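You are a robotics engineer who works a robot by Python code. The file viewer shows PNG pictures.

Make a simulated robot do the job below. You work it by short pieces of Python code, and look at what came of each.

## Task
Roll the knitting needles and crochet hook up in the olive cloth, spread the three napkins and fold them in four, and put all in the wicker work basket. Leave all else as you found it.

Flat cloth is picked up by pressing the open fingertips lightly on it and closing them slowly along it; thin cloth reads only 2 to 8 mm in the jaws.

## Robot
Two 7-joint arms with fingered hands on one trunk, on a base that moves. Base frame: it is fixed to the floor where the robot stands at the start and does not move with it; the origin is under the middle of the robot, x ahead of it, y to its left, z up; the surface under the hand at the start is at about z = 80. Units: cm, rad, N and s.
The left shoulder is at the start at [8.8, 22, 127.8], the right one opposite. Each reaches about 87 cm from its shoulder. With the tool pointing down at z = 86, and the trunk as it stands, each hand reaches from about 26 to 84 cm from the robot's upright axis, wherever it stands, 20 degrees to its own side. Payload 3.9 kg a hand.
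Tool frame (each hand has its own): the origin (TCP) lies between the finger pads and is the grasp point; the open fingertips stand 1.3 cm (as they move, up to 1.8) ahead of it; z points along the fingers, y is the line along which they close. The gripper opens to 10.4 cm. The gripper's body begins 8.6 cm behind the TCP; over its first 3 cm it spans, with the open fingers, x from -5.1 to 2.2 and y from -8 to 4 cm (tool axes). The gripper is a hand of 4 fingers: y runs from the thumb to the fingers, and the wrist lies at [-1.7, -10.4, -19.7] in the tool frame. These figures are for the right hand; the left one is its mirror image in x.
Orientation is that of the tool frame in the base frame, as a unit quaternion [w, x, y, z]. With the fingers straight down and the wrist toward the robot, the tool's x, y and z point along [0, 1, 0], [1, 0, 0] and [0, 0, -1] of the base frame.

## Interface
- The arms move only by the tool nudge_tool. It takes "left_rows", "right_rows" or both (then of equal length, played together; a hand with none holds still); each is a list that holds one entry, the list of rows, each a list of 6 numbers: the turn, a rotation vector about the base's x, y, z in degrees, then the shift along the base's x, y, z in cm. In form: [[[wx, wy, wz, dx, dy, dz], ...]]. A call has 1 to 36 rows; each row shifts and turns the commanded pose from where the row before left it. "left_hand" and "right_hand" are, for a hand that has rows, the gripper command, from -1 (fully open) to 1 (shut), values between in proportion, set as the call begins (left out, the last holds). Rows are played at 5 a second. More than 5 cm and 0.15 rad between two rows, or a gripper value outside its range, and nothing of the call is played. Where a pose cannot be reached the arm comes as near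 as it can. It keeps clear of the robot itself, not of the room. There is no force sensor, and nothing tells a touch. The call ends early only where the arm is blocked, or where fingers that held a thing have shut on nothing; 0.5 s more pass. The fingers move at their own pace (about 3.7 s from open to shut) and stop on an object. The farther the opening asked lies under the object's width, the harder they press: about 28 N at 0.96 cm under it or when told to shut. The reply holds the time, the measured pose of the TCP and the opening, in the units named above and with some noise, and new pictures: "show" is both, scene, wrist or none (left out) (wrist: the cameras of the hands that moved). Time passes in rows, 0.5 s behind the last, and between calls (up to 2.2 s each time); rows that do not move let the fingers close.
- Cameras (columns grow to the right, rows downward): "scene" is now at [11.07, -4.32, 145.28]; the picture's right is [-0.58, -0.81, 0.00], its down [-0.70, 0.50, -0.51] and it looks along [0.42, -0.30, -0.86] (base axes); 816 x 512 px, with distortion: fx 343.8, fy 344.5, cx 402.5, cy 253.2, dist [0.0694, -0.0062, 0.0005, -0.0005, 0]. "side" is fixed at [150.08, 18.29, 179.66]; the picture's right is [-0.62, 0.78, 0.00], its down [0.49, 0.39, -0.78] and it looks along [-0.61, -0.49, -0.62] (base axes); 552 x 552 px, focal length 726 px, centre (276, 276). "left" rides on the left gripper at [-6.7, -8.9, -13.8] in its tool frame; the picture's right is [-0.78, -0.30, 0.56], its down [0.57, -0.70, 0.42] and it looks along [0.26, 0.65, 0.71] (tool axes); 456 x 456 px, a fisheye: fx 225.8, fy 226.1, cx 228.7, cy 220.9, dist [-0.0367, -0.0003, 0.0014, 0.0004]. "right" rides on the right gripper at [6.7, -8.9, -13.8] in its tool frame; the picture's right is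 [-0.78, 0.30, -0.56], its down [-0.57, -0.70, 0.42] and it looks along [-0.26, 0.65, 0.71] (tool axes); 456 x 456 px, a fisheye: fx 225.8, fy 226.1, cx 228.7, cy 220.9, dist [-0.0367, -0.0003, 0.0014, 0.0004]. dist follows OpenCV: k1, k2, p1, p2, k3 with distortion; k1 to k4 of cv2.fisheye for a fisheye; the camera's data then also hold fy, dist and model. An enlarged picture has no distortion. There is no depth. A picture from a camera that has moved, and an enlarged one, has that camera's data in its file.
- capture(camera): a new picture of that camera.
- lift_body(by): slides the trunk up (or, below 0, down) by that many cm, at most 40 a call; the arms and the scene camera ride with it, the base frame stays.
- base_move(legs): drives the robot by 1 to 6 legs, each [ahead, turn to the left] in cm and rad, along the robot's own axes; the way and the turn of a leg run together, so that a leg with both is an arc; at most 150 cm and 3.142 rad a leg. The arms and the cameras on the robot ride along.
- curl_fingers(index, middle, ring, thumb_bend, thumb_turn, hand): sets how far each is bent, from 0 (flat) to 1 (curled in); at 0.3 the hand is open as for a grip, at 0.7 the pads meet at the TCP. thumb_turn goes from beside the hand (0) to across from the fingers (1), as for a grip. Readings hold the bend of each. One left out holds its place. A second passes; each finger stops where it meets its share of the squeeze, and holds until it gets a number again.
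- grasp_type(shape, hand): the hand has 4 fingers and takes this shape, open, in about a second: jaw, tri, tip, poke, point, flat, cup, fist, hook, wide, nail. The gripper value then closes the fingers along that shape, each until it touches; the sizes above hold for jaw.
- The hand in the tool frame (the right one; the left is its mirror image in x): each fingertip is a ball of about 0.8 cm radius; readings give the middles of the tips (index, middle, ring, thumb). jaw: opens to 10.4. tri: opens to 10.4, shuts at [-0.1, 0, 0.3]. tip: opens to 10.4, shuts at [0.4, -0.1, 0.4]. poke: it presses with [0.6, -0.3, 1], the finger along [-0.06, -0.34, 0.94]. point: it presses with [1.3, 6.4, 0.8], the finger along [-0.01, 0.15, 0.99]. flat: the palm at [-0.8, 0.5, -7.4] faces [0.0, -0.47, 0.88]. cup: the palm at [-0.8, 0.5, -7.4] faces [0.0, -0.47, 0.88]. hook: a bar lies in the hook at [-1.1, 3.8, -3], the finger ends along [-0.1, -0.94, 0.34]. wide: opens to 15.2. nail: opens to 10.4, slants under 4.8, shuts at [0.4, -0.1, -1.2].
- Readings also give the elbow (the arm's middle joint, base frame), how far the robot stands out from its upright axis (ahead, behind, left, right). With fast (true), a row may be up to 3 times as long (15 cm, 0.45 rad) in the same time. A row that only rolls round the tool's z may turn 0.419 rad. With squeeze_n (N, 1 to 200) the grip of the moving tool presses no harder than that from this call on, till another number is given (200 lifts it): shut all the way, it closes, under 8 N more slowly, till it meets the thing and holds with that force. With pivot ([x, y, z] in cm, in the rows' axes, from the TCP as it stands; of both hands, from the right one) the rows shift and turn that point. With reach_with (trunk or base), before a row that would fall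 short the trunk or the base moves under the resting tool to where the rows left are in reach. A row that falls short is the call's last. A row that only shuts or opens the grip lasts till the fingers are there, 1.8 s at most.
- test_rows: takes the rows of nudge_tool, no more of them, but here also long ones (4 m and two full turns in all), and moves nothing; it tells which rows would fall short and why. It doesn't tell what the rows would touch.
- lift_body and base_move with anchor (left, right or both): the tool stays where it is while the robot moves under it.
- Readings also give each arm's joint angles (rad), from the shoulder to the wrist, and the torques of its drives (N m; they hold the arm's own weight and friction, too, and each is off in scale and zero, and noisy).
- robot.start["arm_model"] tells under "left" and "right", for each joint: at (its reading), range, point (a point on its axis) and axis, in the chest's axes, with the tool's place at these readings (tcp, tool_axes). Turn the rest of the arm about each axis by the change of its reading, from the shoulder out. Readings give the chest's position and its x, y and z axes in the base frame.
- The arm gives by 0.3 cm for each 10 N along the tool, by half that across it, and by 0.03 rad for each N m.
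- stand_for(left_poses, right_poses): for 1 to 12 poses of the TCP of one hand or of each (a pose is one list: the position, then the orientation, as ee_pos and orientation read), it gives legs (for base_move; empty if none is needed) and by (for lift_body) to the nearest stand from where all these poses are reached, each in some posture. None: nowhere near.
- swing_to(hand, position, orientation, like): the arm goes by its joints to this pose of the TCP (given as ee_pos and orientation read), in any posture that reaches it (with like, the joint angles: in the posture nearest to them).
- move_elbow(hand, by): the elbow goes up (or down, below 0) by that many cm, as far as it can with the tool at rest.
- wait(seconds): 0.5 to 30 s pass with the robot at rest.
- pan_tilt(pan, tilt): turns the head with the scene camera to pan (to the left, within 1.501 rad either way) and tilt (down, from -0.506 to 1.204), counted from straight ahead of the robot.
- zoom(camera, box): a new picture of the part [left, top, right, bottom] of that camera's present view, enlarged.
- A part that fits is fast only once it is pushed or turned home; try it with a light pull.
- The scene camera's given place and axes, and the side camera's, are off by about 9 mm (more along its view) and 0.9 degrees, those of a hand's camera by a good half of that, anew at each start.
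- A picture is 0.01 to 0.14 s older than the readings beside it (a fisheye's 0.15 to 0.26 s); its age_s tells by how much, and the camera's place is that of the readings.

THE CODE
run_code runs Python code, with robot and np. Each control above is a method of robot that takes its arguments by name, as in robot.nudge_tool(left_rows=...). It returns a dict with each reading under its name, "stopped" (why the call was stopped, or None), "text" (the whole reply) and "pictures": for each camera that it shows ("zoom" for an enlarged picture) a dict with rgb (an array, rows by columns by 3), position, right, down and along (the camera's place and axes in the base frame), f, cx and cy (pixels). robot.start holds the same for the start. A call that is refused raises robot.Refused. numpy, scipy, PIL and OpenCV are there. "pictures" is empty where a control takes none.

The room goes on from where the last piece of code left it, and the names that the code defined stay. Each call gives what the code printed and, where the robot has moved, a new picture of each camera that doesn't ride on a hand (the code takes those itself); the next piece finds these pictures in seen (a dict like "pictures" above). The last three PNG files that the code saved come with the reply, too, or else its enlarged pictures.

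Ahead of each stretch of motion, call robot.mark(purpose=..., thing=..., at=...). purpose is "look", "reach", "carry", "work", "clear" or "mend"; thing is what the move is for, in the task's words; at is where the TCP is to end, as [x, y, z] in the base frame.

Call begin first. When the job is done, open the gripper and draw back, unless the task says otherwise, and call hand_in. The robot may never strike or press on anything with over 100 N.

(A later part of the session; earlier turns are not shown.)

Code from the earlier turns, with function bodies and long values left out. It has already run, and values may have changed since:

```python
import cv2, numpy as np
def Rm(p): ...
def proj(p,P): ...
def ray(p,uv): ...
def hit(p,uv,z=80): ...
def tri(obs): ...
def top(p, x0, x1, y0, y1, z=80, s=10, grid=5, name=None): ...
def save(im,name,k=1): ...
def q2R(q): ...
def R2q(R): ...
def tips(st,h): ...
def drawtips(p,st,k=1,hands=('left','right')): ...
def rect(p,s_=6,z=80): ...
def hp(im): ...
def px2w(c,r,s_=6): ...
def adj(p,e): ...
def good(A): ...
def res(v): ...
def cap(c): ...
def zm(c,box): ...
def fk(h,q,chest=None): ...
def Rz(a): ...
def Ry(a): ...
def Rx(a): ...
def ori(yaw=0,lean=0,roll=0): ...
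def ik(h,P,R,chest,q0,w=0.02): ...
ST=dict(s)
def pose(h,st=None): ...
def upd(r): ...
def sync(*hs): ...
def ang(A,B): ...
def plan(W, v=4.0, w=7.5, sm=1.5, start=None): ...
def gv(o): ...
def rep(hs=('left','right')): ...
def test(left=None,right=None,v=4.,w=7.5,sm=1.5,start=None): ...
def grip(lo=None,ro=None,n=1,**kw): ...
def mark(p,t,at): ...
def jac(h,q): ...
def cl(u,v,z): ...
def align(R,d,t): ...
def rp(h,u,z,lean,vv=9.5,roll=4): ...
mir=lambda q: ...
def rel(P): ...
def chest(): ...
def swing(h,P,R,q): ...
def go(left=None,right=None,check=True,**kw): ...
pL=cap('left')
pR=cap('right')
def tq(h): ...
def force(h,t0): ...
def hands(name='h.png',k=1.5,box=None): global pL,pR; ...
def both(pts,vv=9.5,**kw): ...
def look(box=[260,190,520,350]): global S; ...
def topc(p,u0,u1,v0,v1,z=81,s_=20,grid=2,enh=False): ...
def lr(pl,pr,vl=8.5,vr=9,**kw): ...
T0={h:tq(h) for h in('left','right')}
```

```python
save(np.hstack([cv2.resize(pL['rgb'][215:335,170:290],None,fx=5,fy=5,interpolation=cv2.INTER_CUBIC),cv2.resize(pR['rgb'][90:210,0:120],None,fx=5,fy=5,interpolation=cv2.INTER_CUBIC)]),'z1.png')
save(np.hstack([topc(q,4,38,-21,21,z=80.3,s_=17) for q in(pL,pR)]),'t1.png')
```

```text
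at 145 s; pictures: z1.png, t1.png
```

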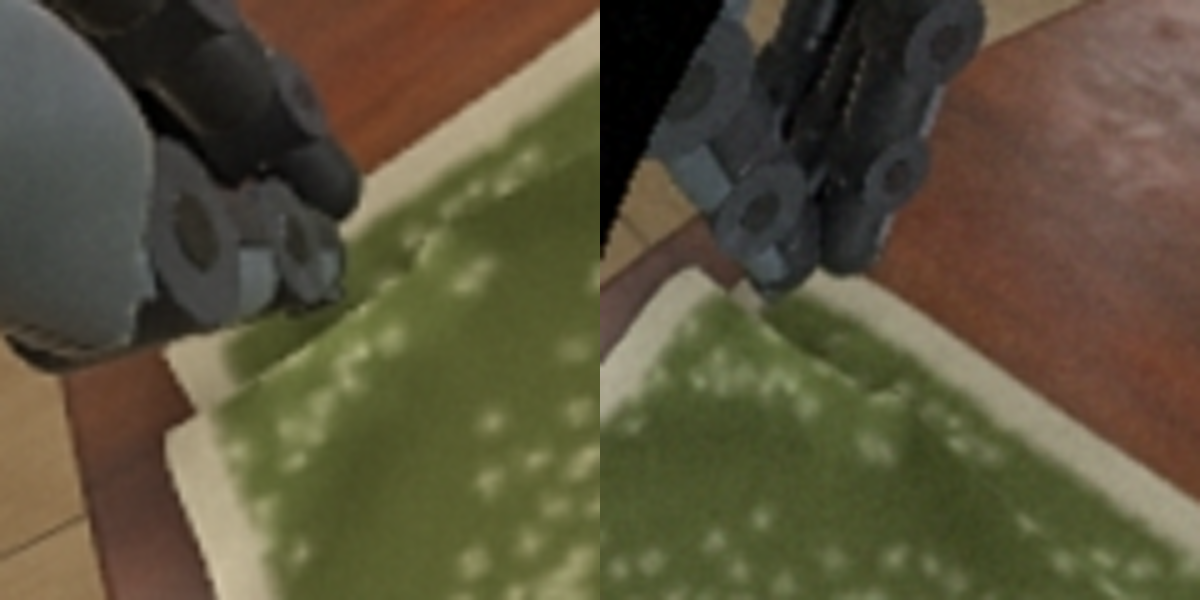

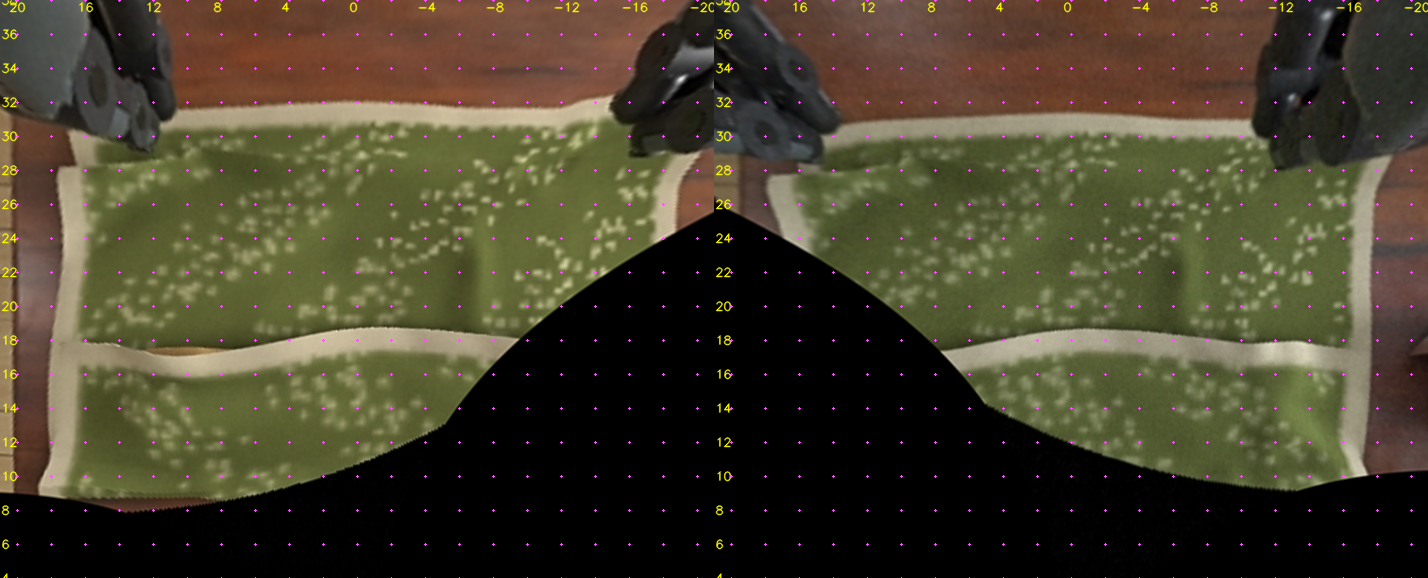

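```python
mark('mend','olive cloth, far edge',cl(27.4,10,81.3))
go(left=[rp('left',27.4,83,1.5,vv=10)],right=[rp('right',27,84.5,-3,vv=10)],lo=4.6,v=.6,quiet=True)
T0['left']=tq('left')
go(left=[rp('left',27.4,81.35,1.5,vv=10)],v=.5)
print(force('left',T0['left']),tips(ST,'left')[:,2]-.8)
p1=cap('left')
grip(lo=0,n=13,squeeze_n=7)
print(force('left',T0['left']),ST['left_fingertips'])
p2=cap('left');p3=cap('right');save(np.hstack([q['rgb'][150:370,130:350] for q in(p1,p2)]+[p3['rgb'][60:280,0:220]]),'h.png',2.4)
```

```text
left [62.83 35.4  81.75] err [ 0.04 -0.04  0.4 ] 0.6 gap 4.62 lowtip 80.57 q [ 0.25  0.24 -0.38  1.53  0.09 -1.06  0.51] elb [20.8  52.49 99.81]
[ 1.4  -0.03  5.43] [80.57 80.59 80.63 80.83]
left [62.81 35.41 81.66] err [ 0.02 -0.03  0.31] 0.5 gap 0.0 lowtip 80.39 q [ 0.25  0.24 -0.38  1.52  0.09 -1.07  0.5 ] elb [20.9 52.5 99.8]
[-0.12 -0.07  4.52] [[-0.65, 0.35, 0.37], [1.1, 0.33, 0.3], [2.91, 0.11, 0.1], [0.02, -0.97, 0.49]]
at 153 s; pictures: scene, side, h.png
```

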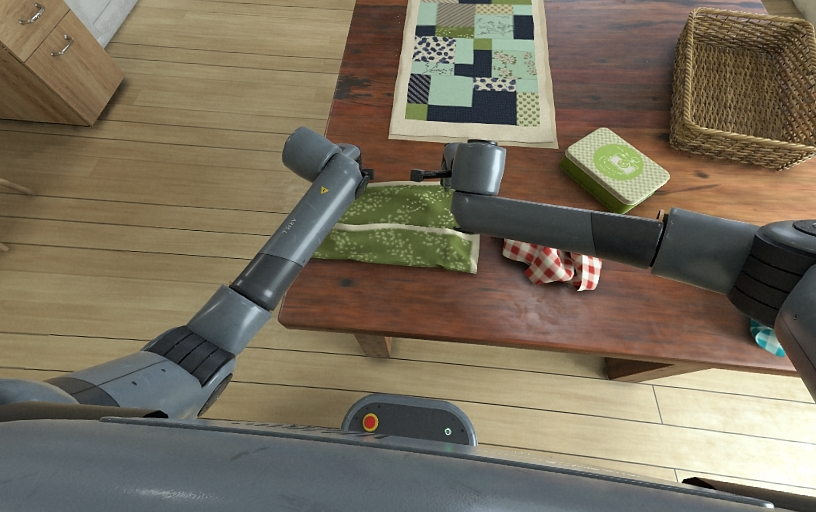

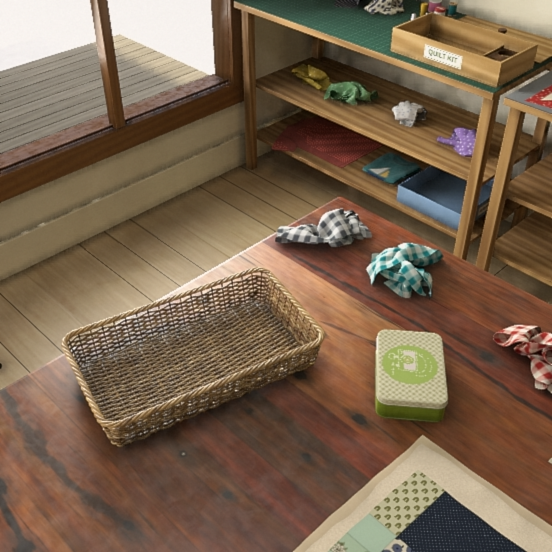

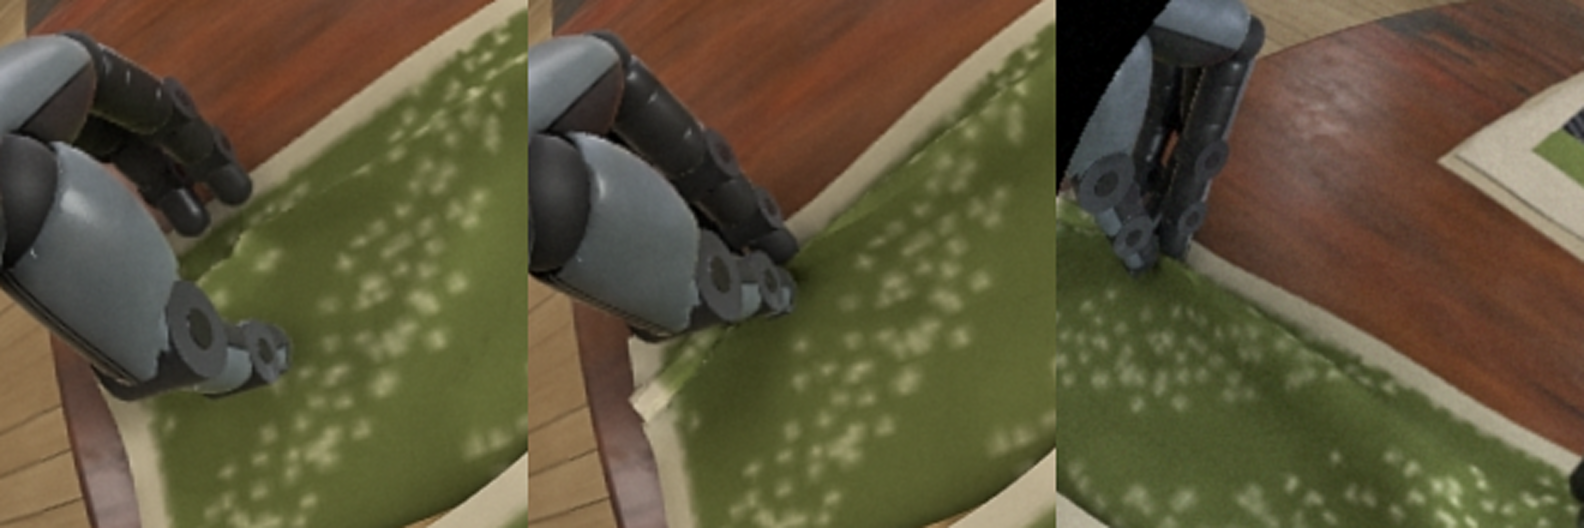

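```python
mark('work','olive cloth',cl(14,0,96))
lr([(27,84.5,0),(24.3,89.3,-3),(19.5,92.4,-3),(16,94.3,0)],[(26.8,85.5,-3),(24.3,89.3,-3),(19.5,92.4,-3),(16,94.3,0)],vl=10,vr=10,v=1.5,squeeze_n=15)
for h in T0: print(h,np.array(ST[h+'_fingertips'])[:,1])
look([260,170,520,330])
```

```text
left [51.48 36.97 94.37] err [-0.02  0.    0.07] 0.3 gap 0.0 lowtip 93.14 q [-0.01  0.27 -0.38  2.2   0.02 -1.48  0.51] elb [13.4  55.11 98.51]
right [48.75 17.07 94.32] err [-0.07 -0.08  0.02] 0.4 gap 0.0 lowtip 93.05 q [ 0.85  0.89 -1.33  2.19  0.35 -1.35  1.61] elb [ 22.59 -15.9  115.81]
left [ 0.35  0.32  0.11 -0.84]
right [ 0.5   0.38  0.42 -0.63]
at 157 s; pictures: scene, side, h.png, z1.png
```

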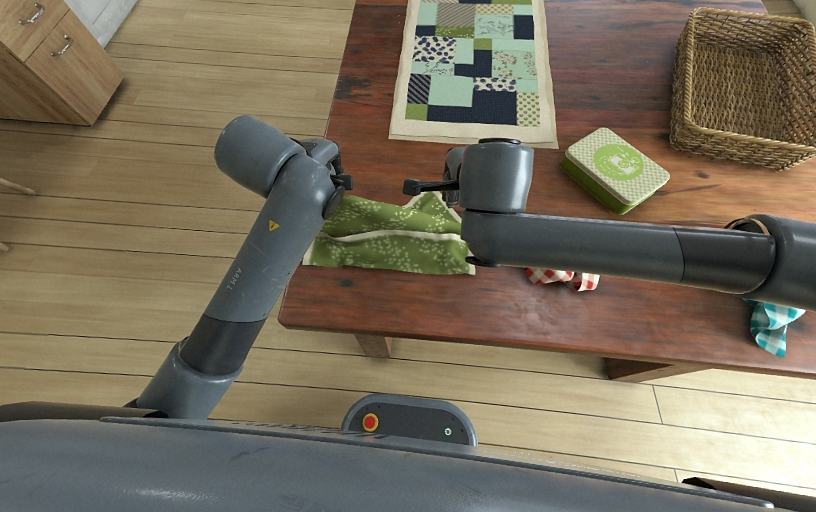

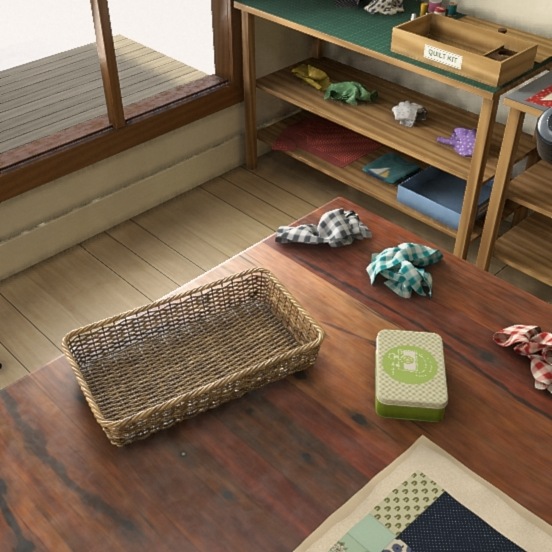

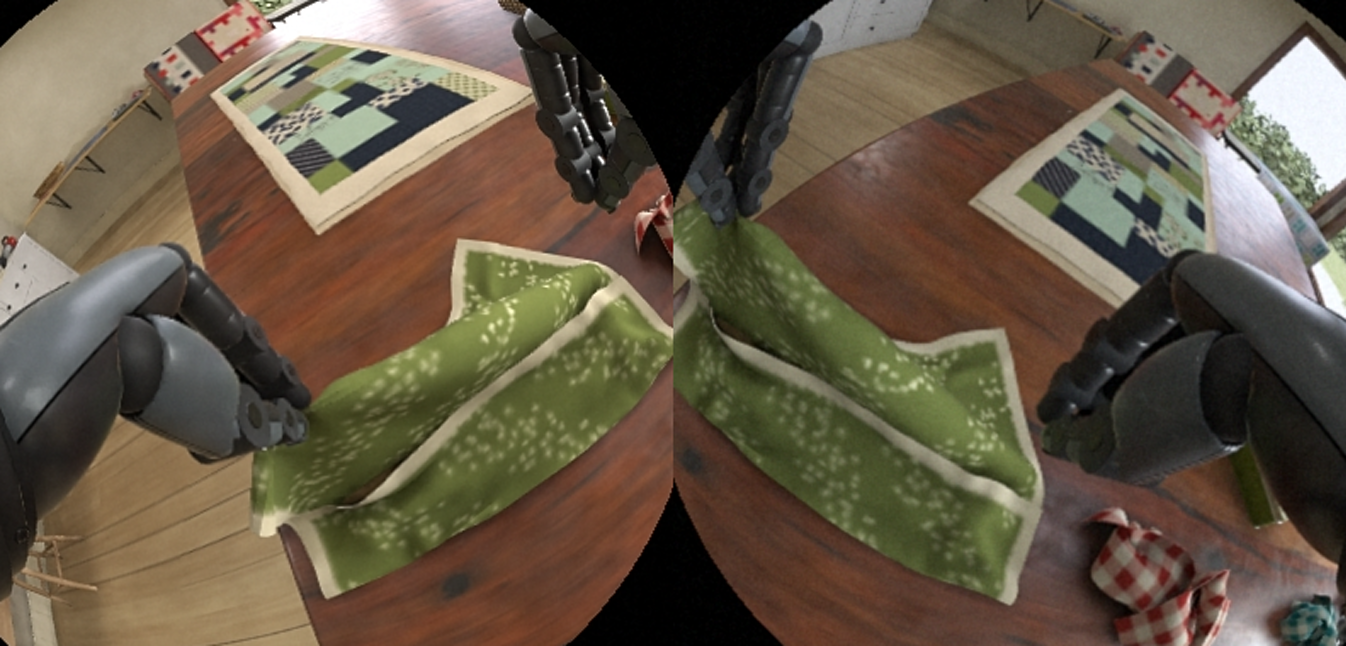

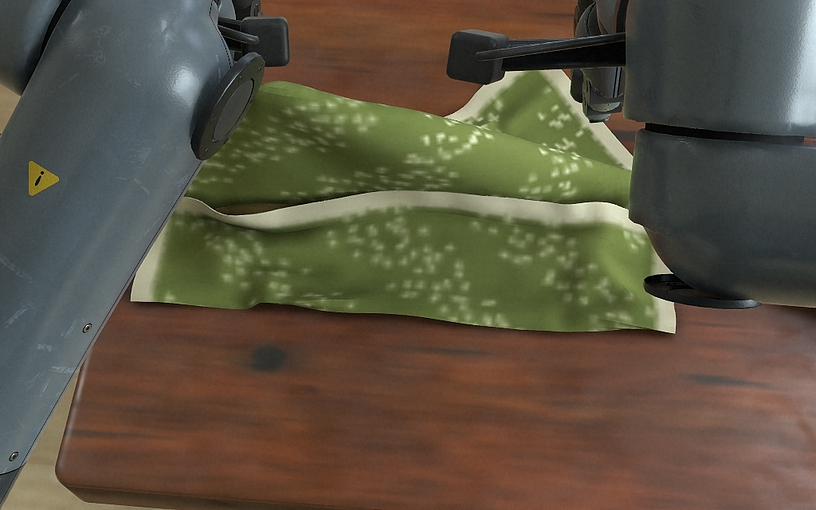

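```python
save(np.hstack([topc(q,4,38,-21,21,z=80.4,s_=17) for q in(pL,pR)]),'t1.png')
```

```text
at 157 s; pictures: t1.png
```

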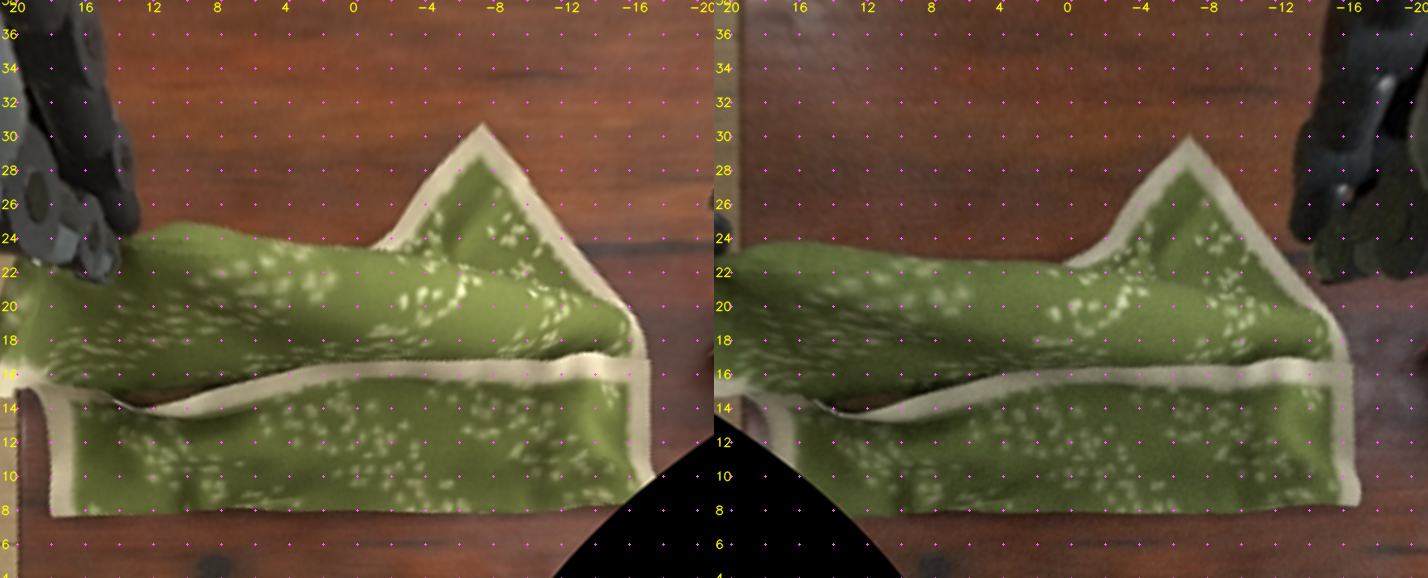

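```python
mark('mend','olive cloth, far corner',cl(25.8,-6.5,81.2))
go(right=[rp('right',24.5,87,0,vv=7),rp('right',25.8,83,0,vv=6.5)],ro=4.6,v=[1.8,1.2],quiet=True)
T0['right']=tq('right')
go(right=[rp('right',25.8,81.15,0,vv=6.5)],v=.5)
print(force('right',T0['right']),tips(ST,'right')[:,2]-.8)
p1=cap('right')
grip(ro=0,n=13,squeeze_n=7)
print(force('right',T0['right']),ST['right_fingertips'])
p2=cap('right')
go(right=[rp('right',25.6,84.5,0,vv=8)],v=1,squeeze_n=20)
print(ST['right_fingertips'])
p3=cap('right');save(np.hstack([q['rgb'][150:370,106:326] for q in(p1,p2,p3)]),'h.png',2.4);save(cap('left')['rgb'][60:300,216:456],'z1.png',2.4)
```

```text
right [59.   19.24 81.33] err [ 0.   -0.06  0.18] 0.5 gap 4.62 lowtip 80.18 q [ 0.87  0.54 -1.43  1.49  0.29 -1.    1.57] elb [ 26.3   -7.59 111.  ]
[-1.53 -1.81  6.62] [80.25 80.19 80.28 80.18]
right [58.96 19.34 81.42] err [-0.04  0.04  0.27] 0.5 gap 0.0 lowtip 80.16 q [ 0.87  0.54 -1.43  1.49  0.29 -1.    1.57] elb [ 26.3   -7.59 111.  ]
[-1.5  -0.74  7.99] [[0.73, 0.43, 0.48], [-1.06, 0.28, 0.39], [-2.9, -0.04, -0.03], [-0.16, -1.01, 0.42]]
right [58.55 17.81 84.51] err [-0.05 -0.03  0.01] 0.4 gap 0.0 lowtip 83.25 q [ 0.87  0.63 -1.39  1.62  0.33 -1.06  1.54] elb [ 25.81  -9.81 112.31]
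[[0.75, 0.35, 0.46], [-1.06, 0.28, 0.39], [-2.9, -0.04, -0.03], [-0.15, -0.95, 0.42]]
at 168 s; pictures: scene, side, h.png, z1.png
```

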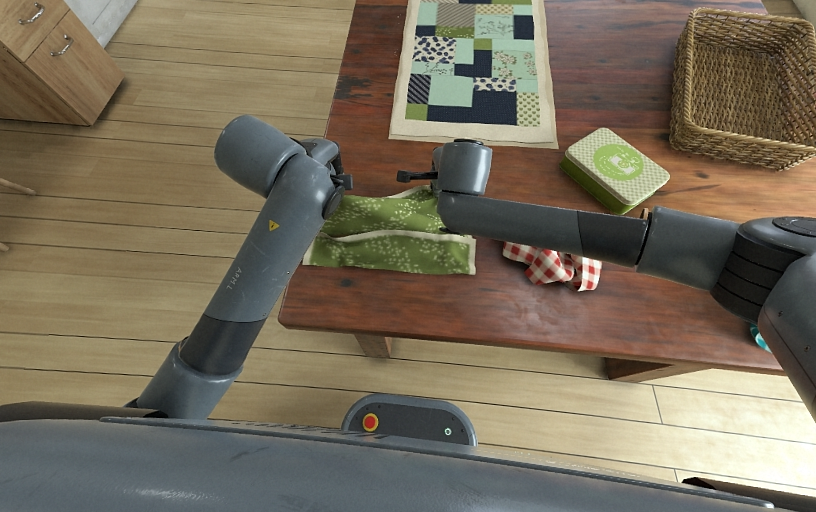

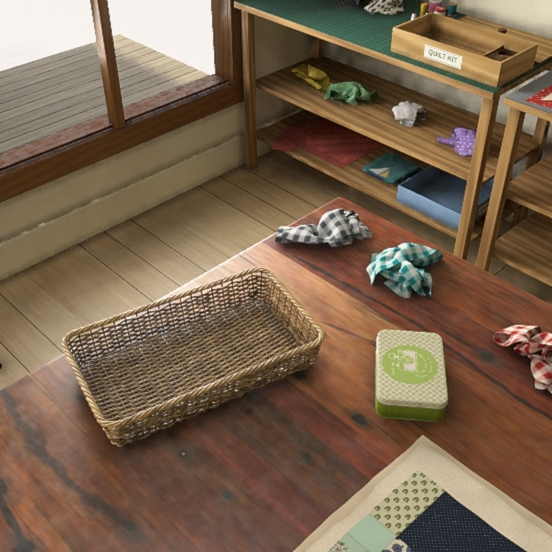

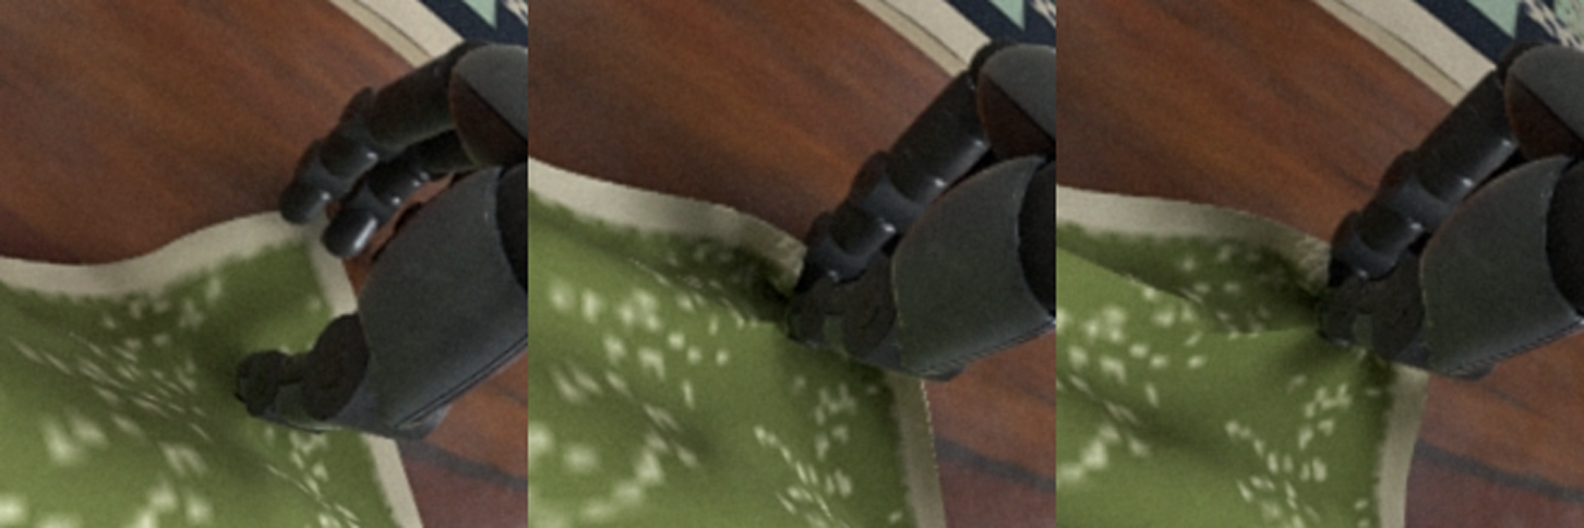

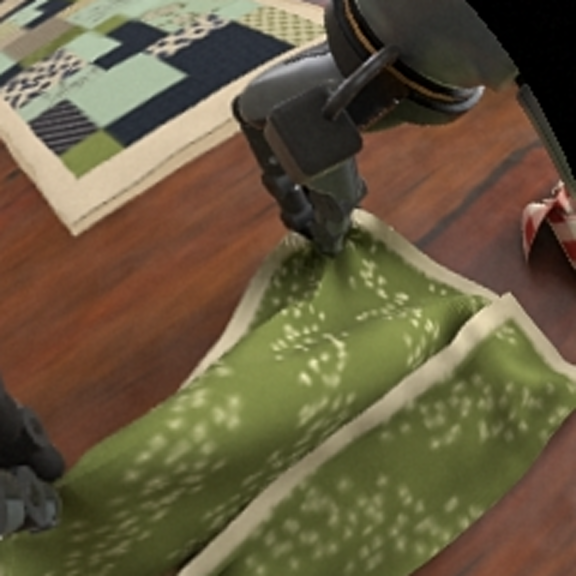

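```python
mark('work','olive cloth',cl(13,0,97))
go(left=[rp('left',16,94.3,0,vv=10),rp('left',16,94.3,0,vv=10),rp('left',13,96.8,0,vv=10)],right=[rp('right',22,90,0,vv=11),rp('right',16,93.8,0,vv=13),rp('right',13,96.6,0,vv=13.2)],v=1.5,squeeze_n=20)
for h in T0: print(h,np.array(ST[h+'_fingertips'])[:,1])
look([260,170,520,330])
save(np.hstack([topc(q,-2,26,-21,21,z=81.2,s_=17) for q in(pL,pR)]),'t1.png')
```

```text
left [48.48 37.36 96.82] err [-0.04 -0.01  0.02] 0.3 gap 0.0 lowtip 95.53 q [-0.06  0.28 -0.4   2.33  0.   -1.56  0.51] elb [11.9  55.49 98.5 ]
right [45.31 14.32 96.55] err [-0.1  -0.06 -0.05] 0.6 gap 0.0 lowtip 95.29 q [ 0.8   1.04 -1.29  2.36  0.36 -1.37  1.61] elb [ 19.61 -18.9  117.6 ]
left [ 0.37  0.31  0.11 -0.84]
right [ 0.35  0.28 -0.04 -0.95]
at 171 s; pictures: scene, side, h.png, z1.png, t1.png
```

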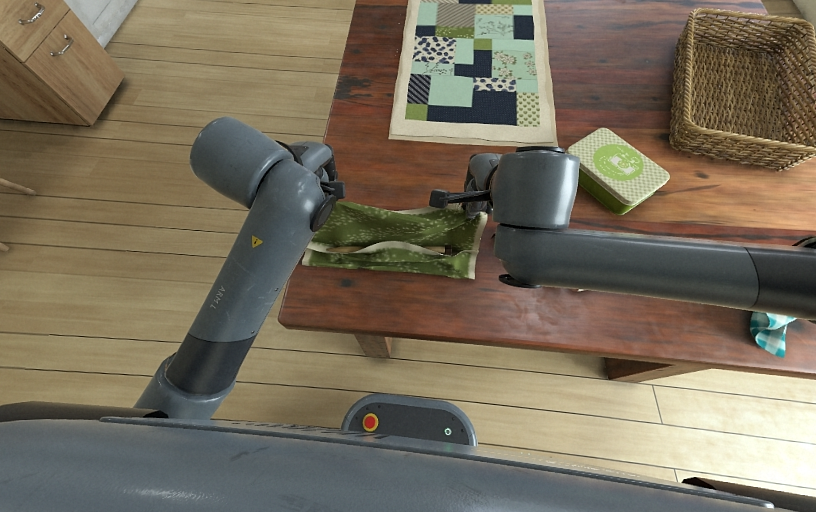

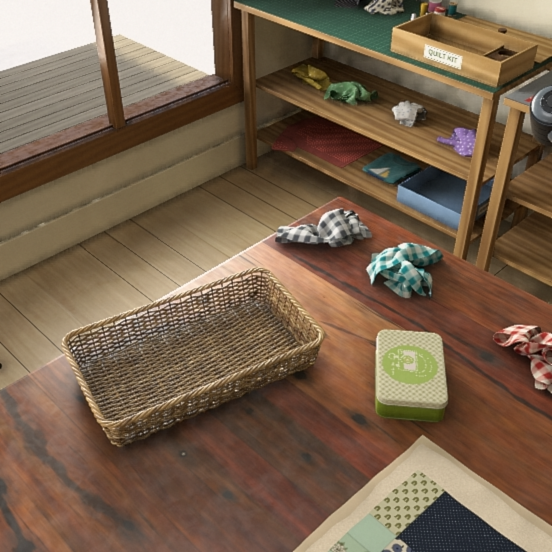

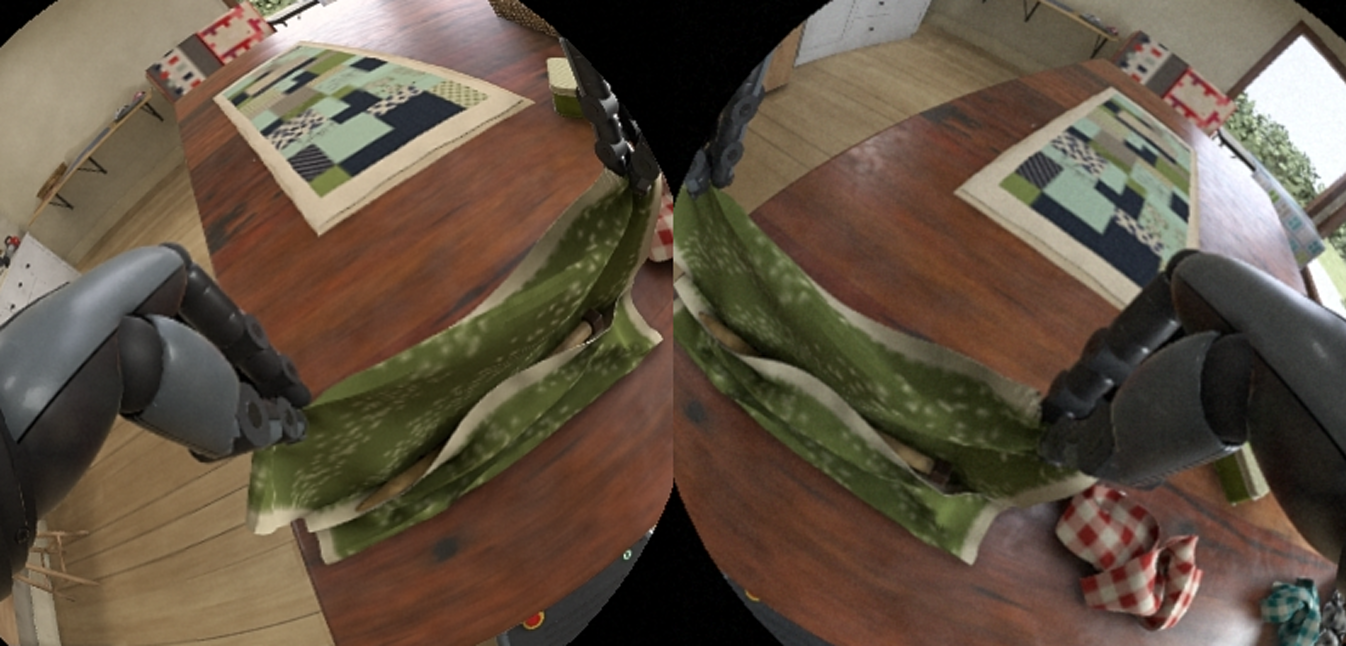

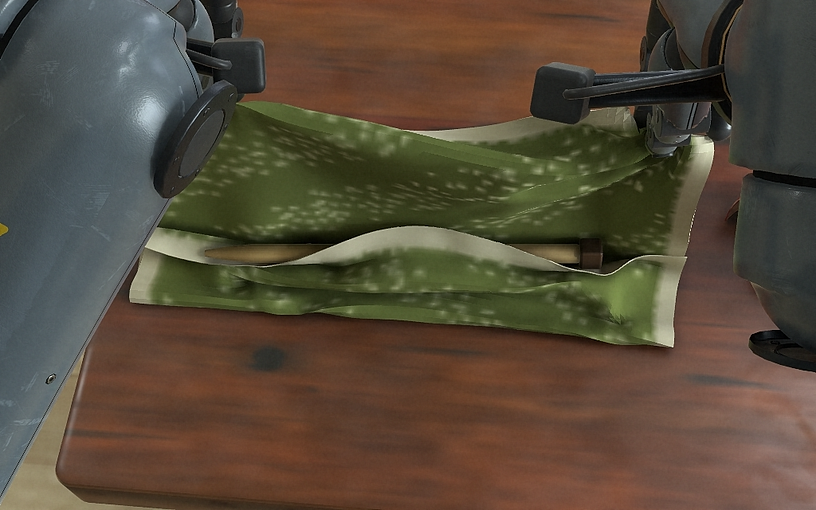

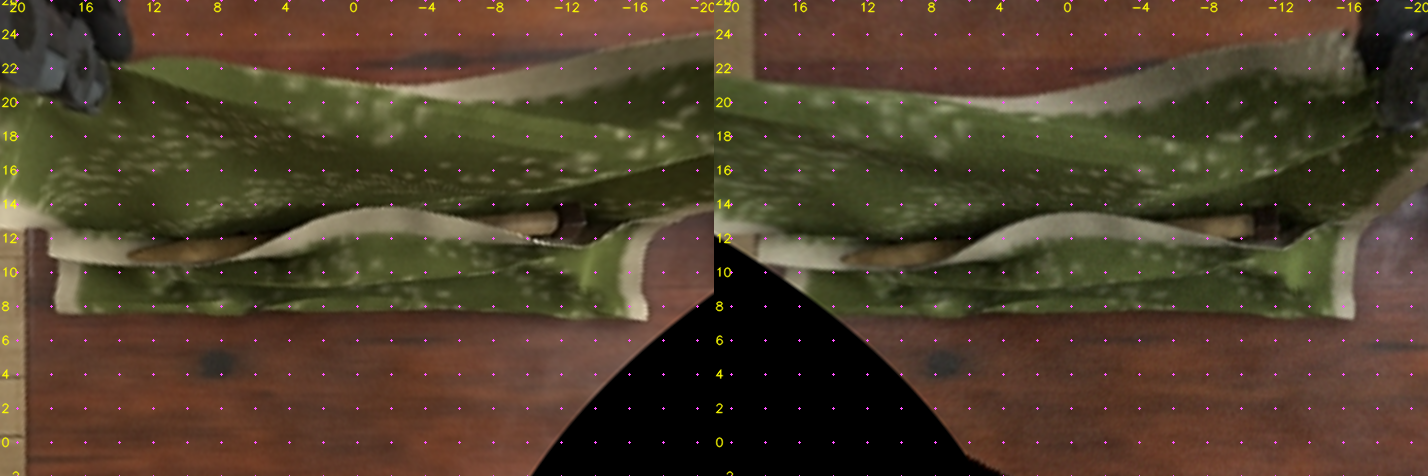

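```python
def arc(uc,zc,r0,r1,angs): 
    return [(uc+(r0+(r1-r0)*i/(len(angs)-1))*np.cos(np.radians(a)),zc+1+(r0+(r1-r0)*i/(len(angs)-1))*np.sin(np.radians(a))) for i,a in enumerate(angs)]
angs=[100,120,140,160,176]
aL=arc(11.5,81.3,14.6,13.2,angs);aR=arc(12.3,81.3,15.2,15.0,angs)
print(np.array(aL),np.array(aR))
PL=[rp('left',u,z,0,vv=10) for u,z in aL];PR=[rp('right',u,z,0,vv=13.2) for u,z in aR]
mark('work','olive cloth',PL[-1][0])
go(left=PL,right=PR,v=1.6)
look([260,190,520,350])
save(np.hstack([topc(q,-8,20,-21,21,z=81.2,s_=17) for q in(pL,pR)]),'t1.png')
```

```text
[[ 8.96 96.68]
 [ 4.38 94.64]
 [ 0.85 91.23]
 [-1.23 86.93]
 [-1.67 83.22]] [[ 9.66 97.27]
 [ 4.73 95.42]
 [ 0.73 92.01]
 [-1.84 87.45]
 [-2.66 83.35]]
left hand would fall short: row 8, 9, 10 (row 8: the arm would meet the robot's body; short by 1.4 cm and 0.0 rad; another posture of the arm reaches the last pose; with reach_with the robot looks for a place from which the rows are in reach)
left fingertips at the last pose, as now bent (base frame): [[34.2, 38.5, 82.9], [34.4, 40.3, 82.9], [34.4, 42.1, 83.0], [33.2, 39.5, 83.0]]
right fingertips at the last pose, as now bent (base frame): [[30.2, 17.1, 83.0], [30.0, 15.3, 82.8], [29.5, 13.6, 83.1], [29.0, 16.5, 82.9]]
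Traceback (most recent call last):
  File "code56", line 9, in <module>
    go(left=PL,right=PR,v=1.6)
    ~~^^^^^^^^^^^^^^^^^^^^^^^^
  File "code31", line 10, in go
    if 'fall short' in t: print(t[:700]);raise RuntimeError('would fall short')
                                         ^^^^^^^^^^^^^^^^^^^^^^^^^^^^^^^^^^^^^^
RuntimeError: would fall short
at 171 s; pictures: scene, side
```

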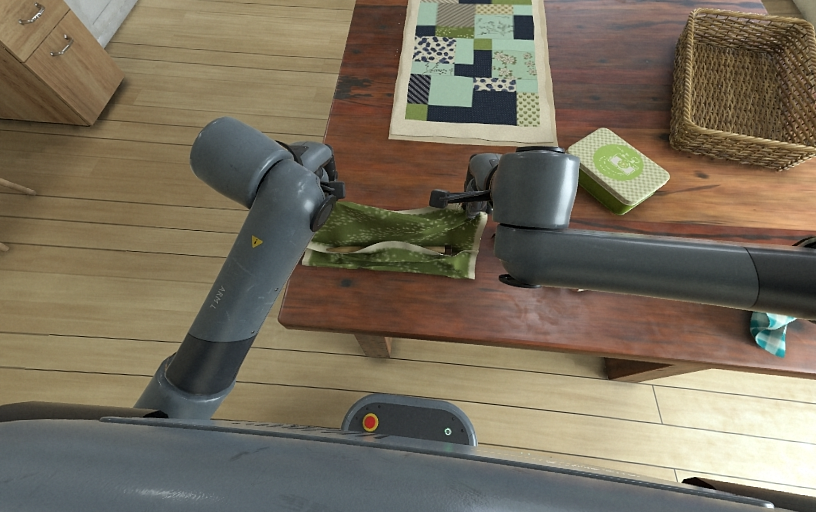

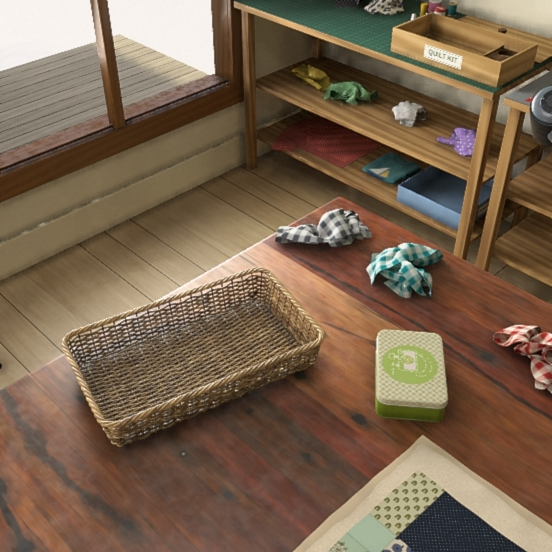

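```python
r=upd(robot.base_move(legs=[[-14,0]],anchor='both'));print(r['stopped'],ST['robot x, y, heading']);rep();sync()
go(left=PL,right=PR,v=1.6)
look([260,150,520,310])
save(np.hstack([topc(q,-8,20,-21,21,z=81.2,s_=17) for q in(pL,pR)]),'t1.png')
```

```text
None [-13.78, 29.43, -0.138]
left [48.91 37.15 96.81] err [ 0.39 -0.22  0.01] 0.1 gap 0.0 lowtip 95.52 q [ 0.34  0.26 -0.3   1.85  0.15 -1.46  0.49] elb [ 10.3   54.52 101.1 ]
right [45.73 14.15 96.52] err [ 0.32 -0.23 -0.08] 0.5 gap 0.0 lowtip 95.26 q [ 0.98  0.88 -1.24  1.9   0.58 -1.17  1.4 ] elb [ 11.29 -13.42 118.49]
left [33.92 39.33 83.27] err [-0.07 -0.    0.05] 0.3 gap 0.0 lowtip 81.98 q [-0.24  0.29 -0.47  2.07 -0.11 -1.13  0.55] elb [-7.4  58.09 98.8 ]
right [29.91 16.6  83.41] err [0.02 0.12 0.06] 0.1 gap 0.0 lowtip 82.15 q [ 0.62  0.9  -1.46  2.09  0.04 -1.2   1.7 ] elb [  3.78 -15.   111.59]
at 179 s; pictures: scene, side, h.png, z1.png, t1.png
```

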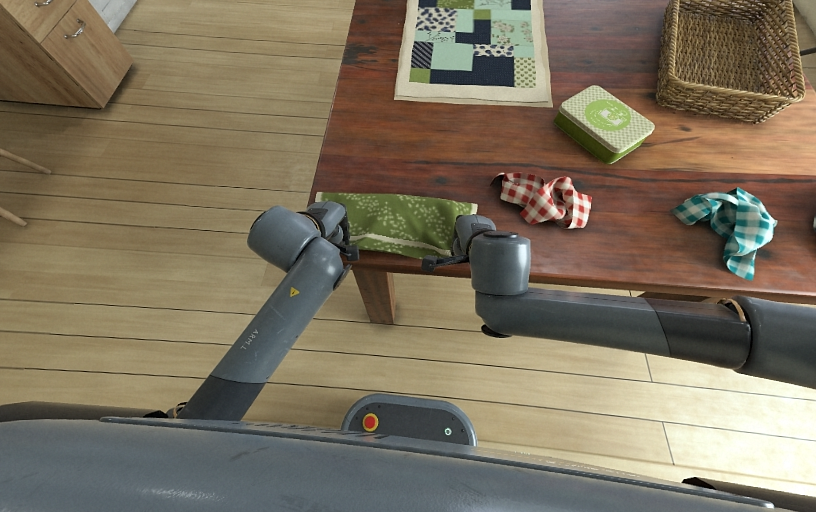

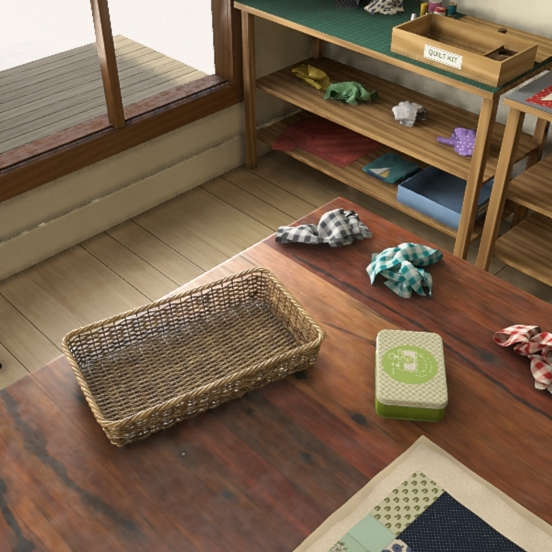

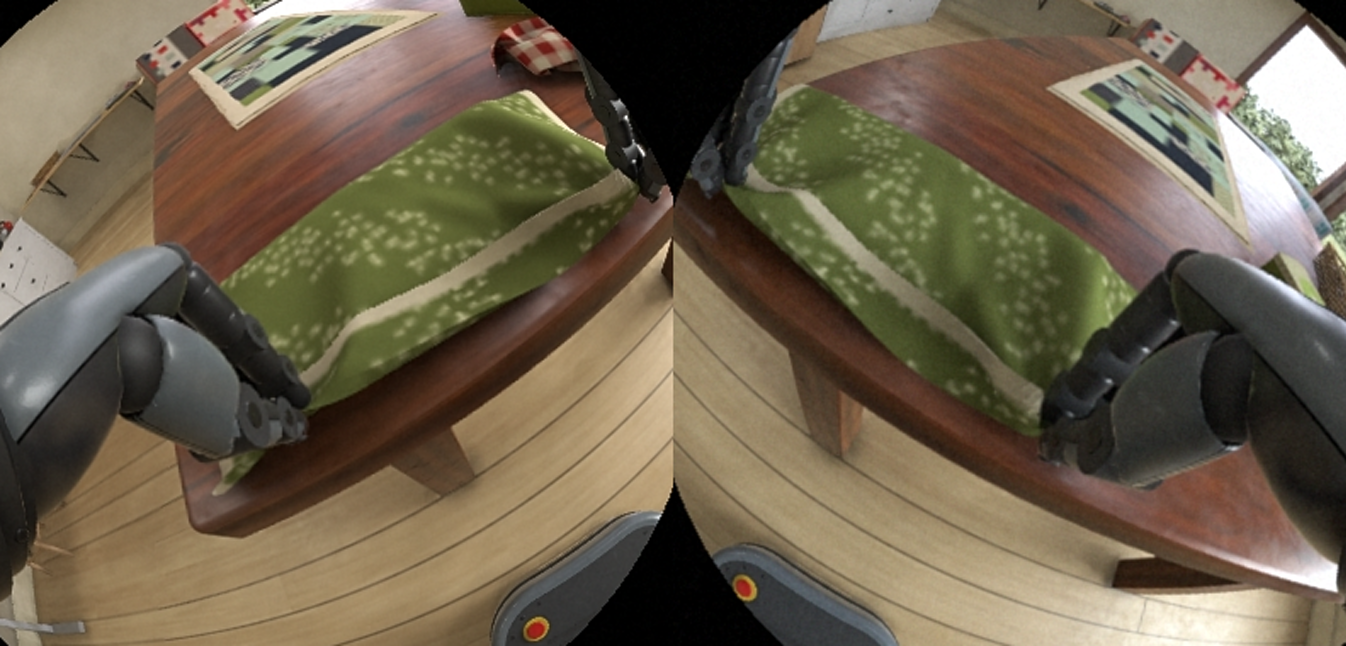

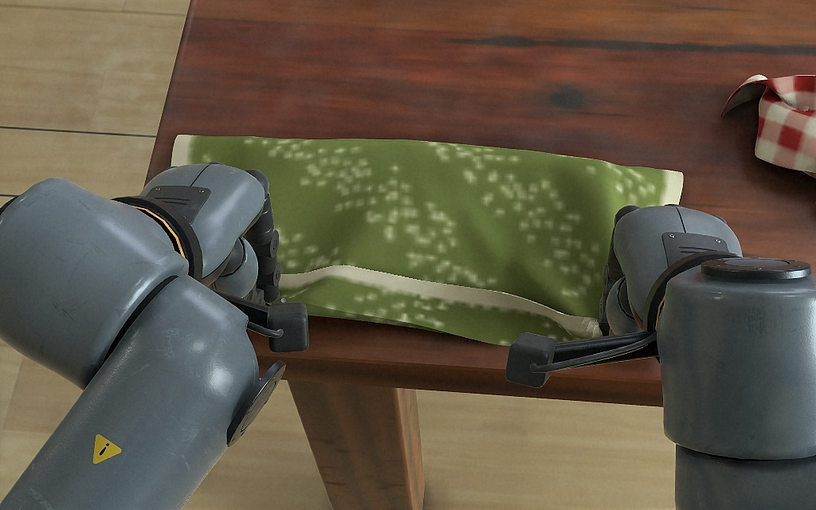

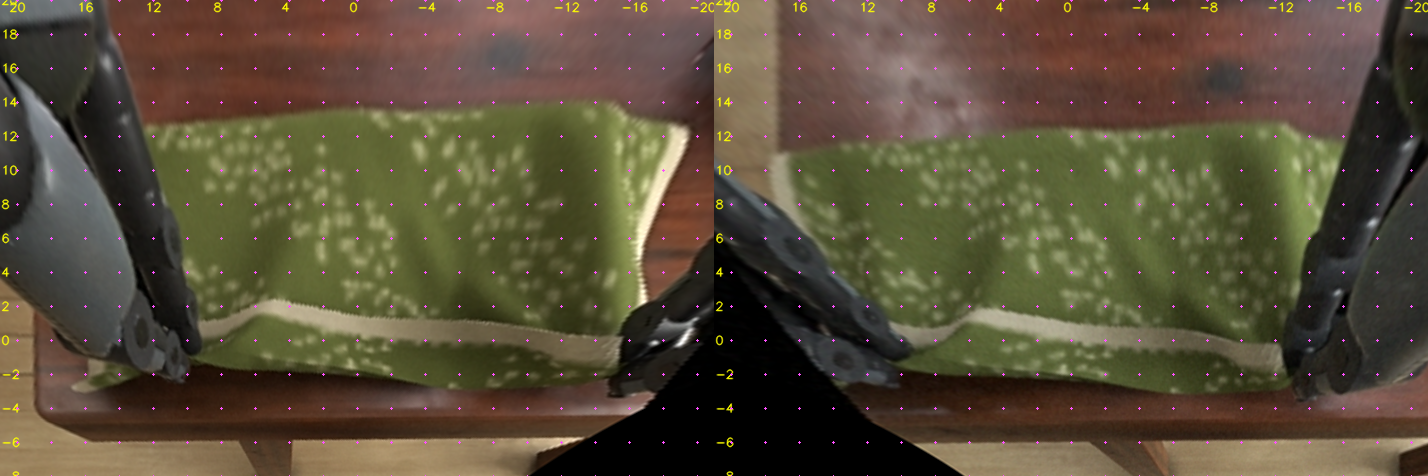

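```python
mark('clear','olive cloth',cl(-3,0,87))
lr([(-2.0,82.3,-5)],[(-3,82.3,-5)],vl=10,vr=13.2,v=.6,quiet=True)
lr([(-6,82.2,-8),(-7.0,83.5,-10),(-3,87,-18)],[(-7,82.2,-8),(-8,83.5,-10),(-3,87,-18)],vl=10,vr=12.8,v=[.6,.8,1.5],lo=3.5,ro=3.5,quiet=True)
mark('reach','olive cloth with the needles',cl(3,0,78))
for h in('left','right'): upd(robot.grasp_type(shape='flat',hand=h));print(ST[h+'_fingertips'],ST[h+'_bend'])
look([260,130,520,290])
save(np.hstack([topc(q,-8,20,-21,21,z=81.2,s_=17) for q in(pL,pR)]),'t1.png')
```

```text
[[-1.6, 9.44, -2.25], [1.03, 10.27, -1.7], [3.79, 9.43, -2.03], [-4.5, 5.25, -4.48]] [0.01, 0.02, 0.03, 0.73, 0.04]
[[1.63, 9.47, -2.3], [-1.1, 9.91, -1.28], [-3.82, 9.41, -1.93], [4.48, 5.32, -4.61]] [0.01, 0.05, 0.03, 0.74, 0.04]
at 186 s; pictures: scene, side, h.png, z1.png, t1.png
```

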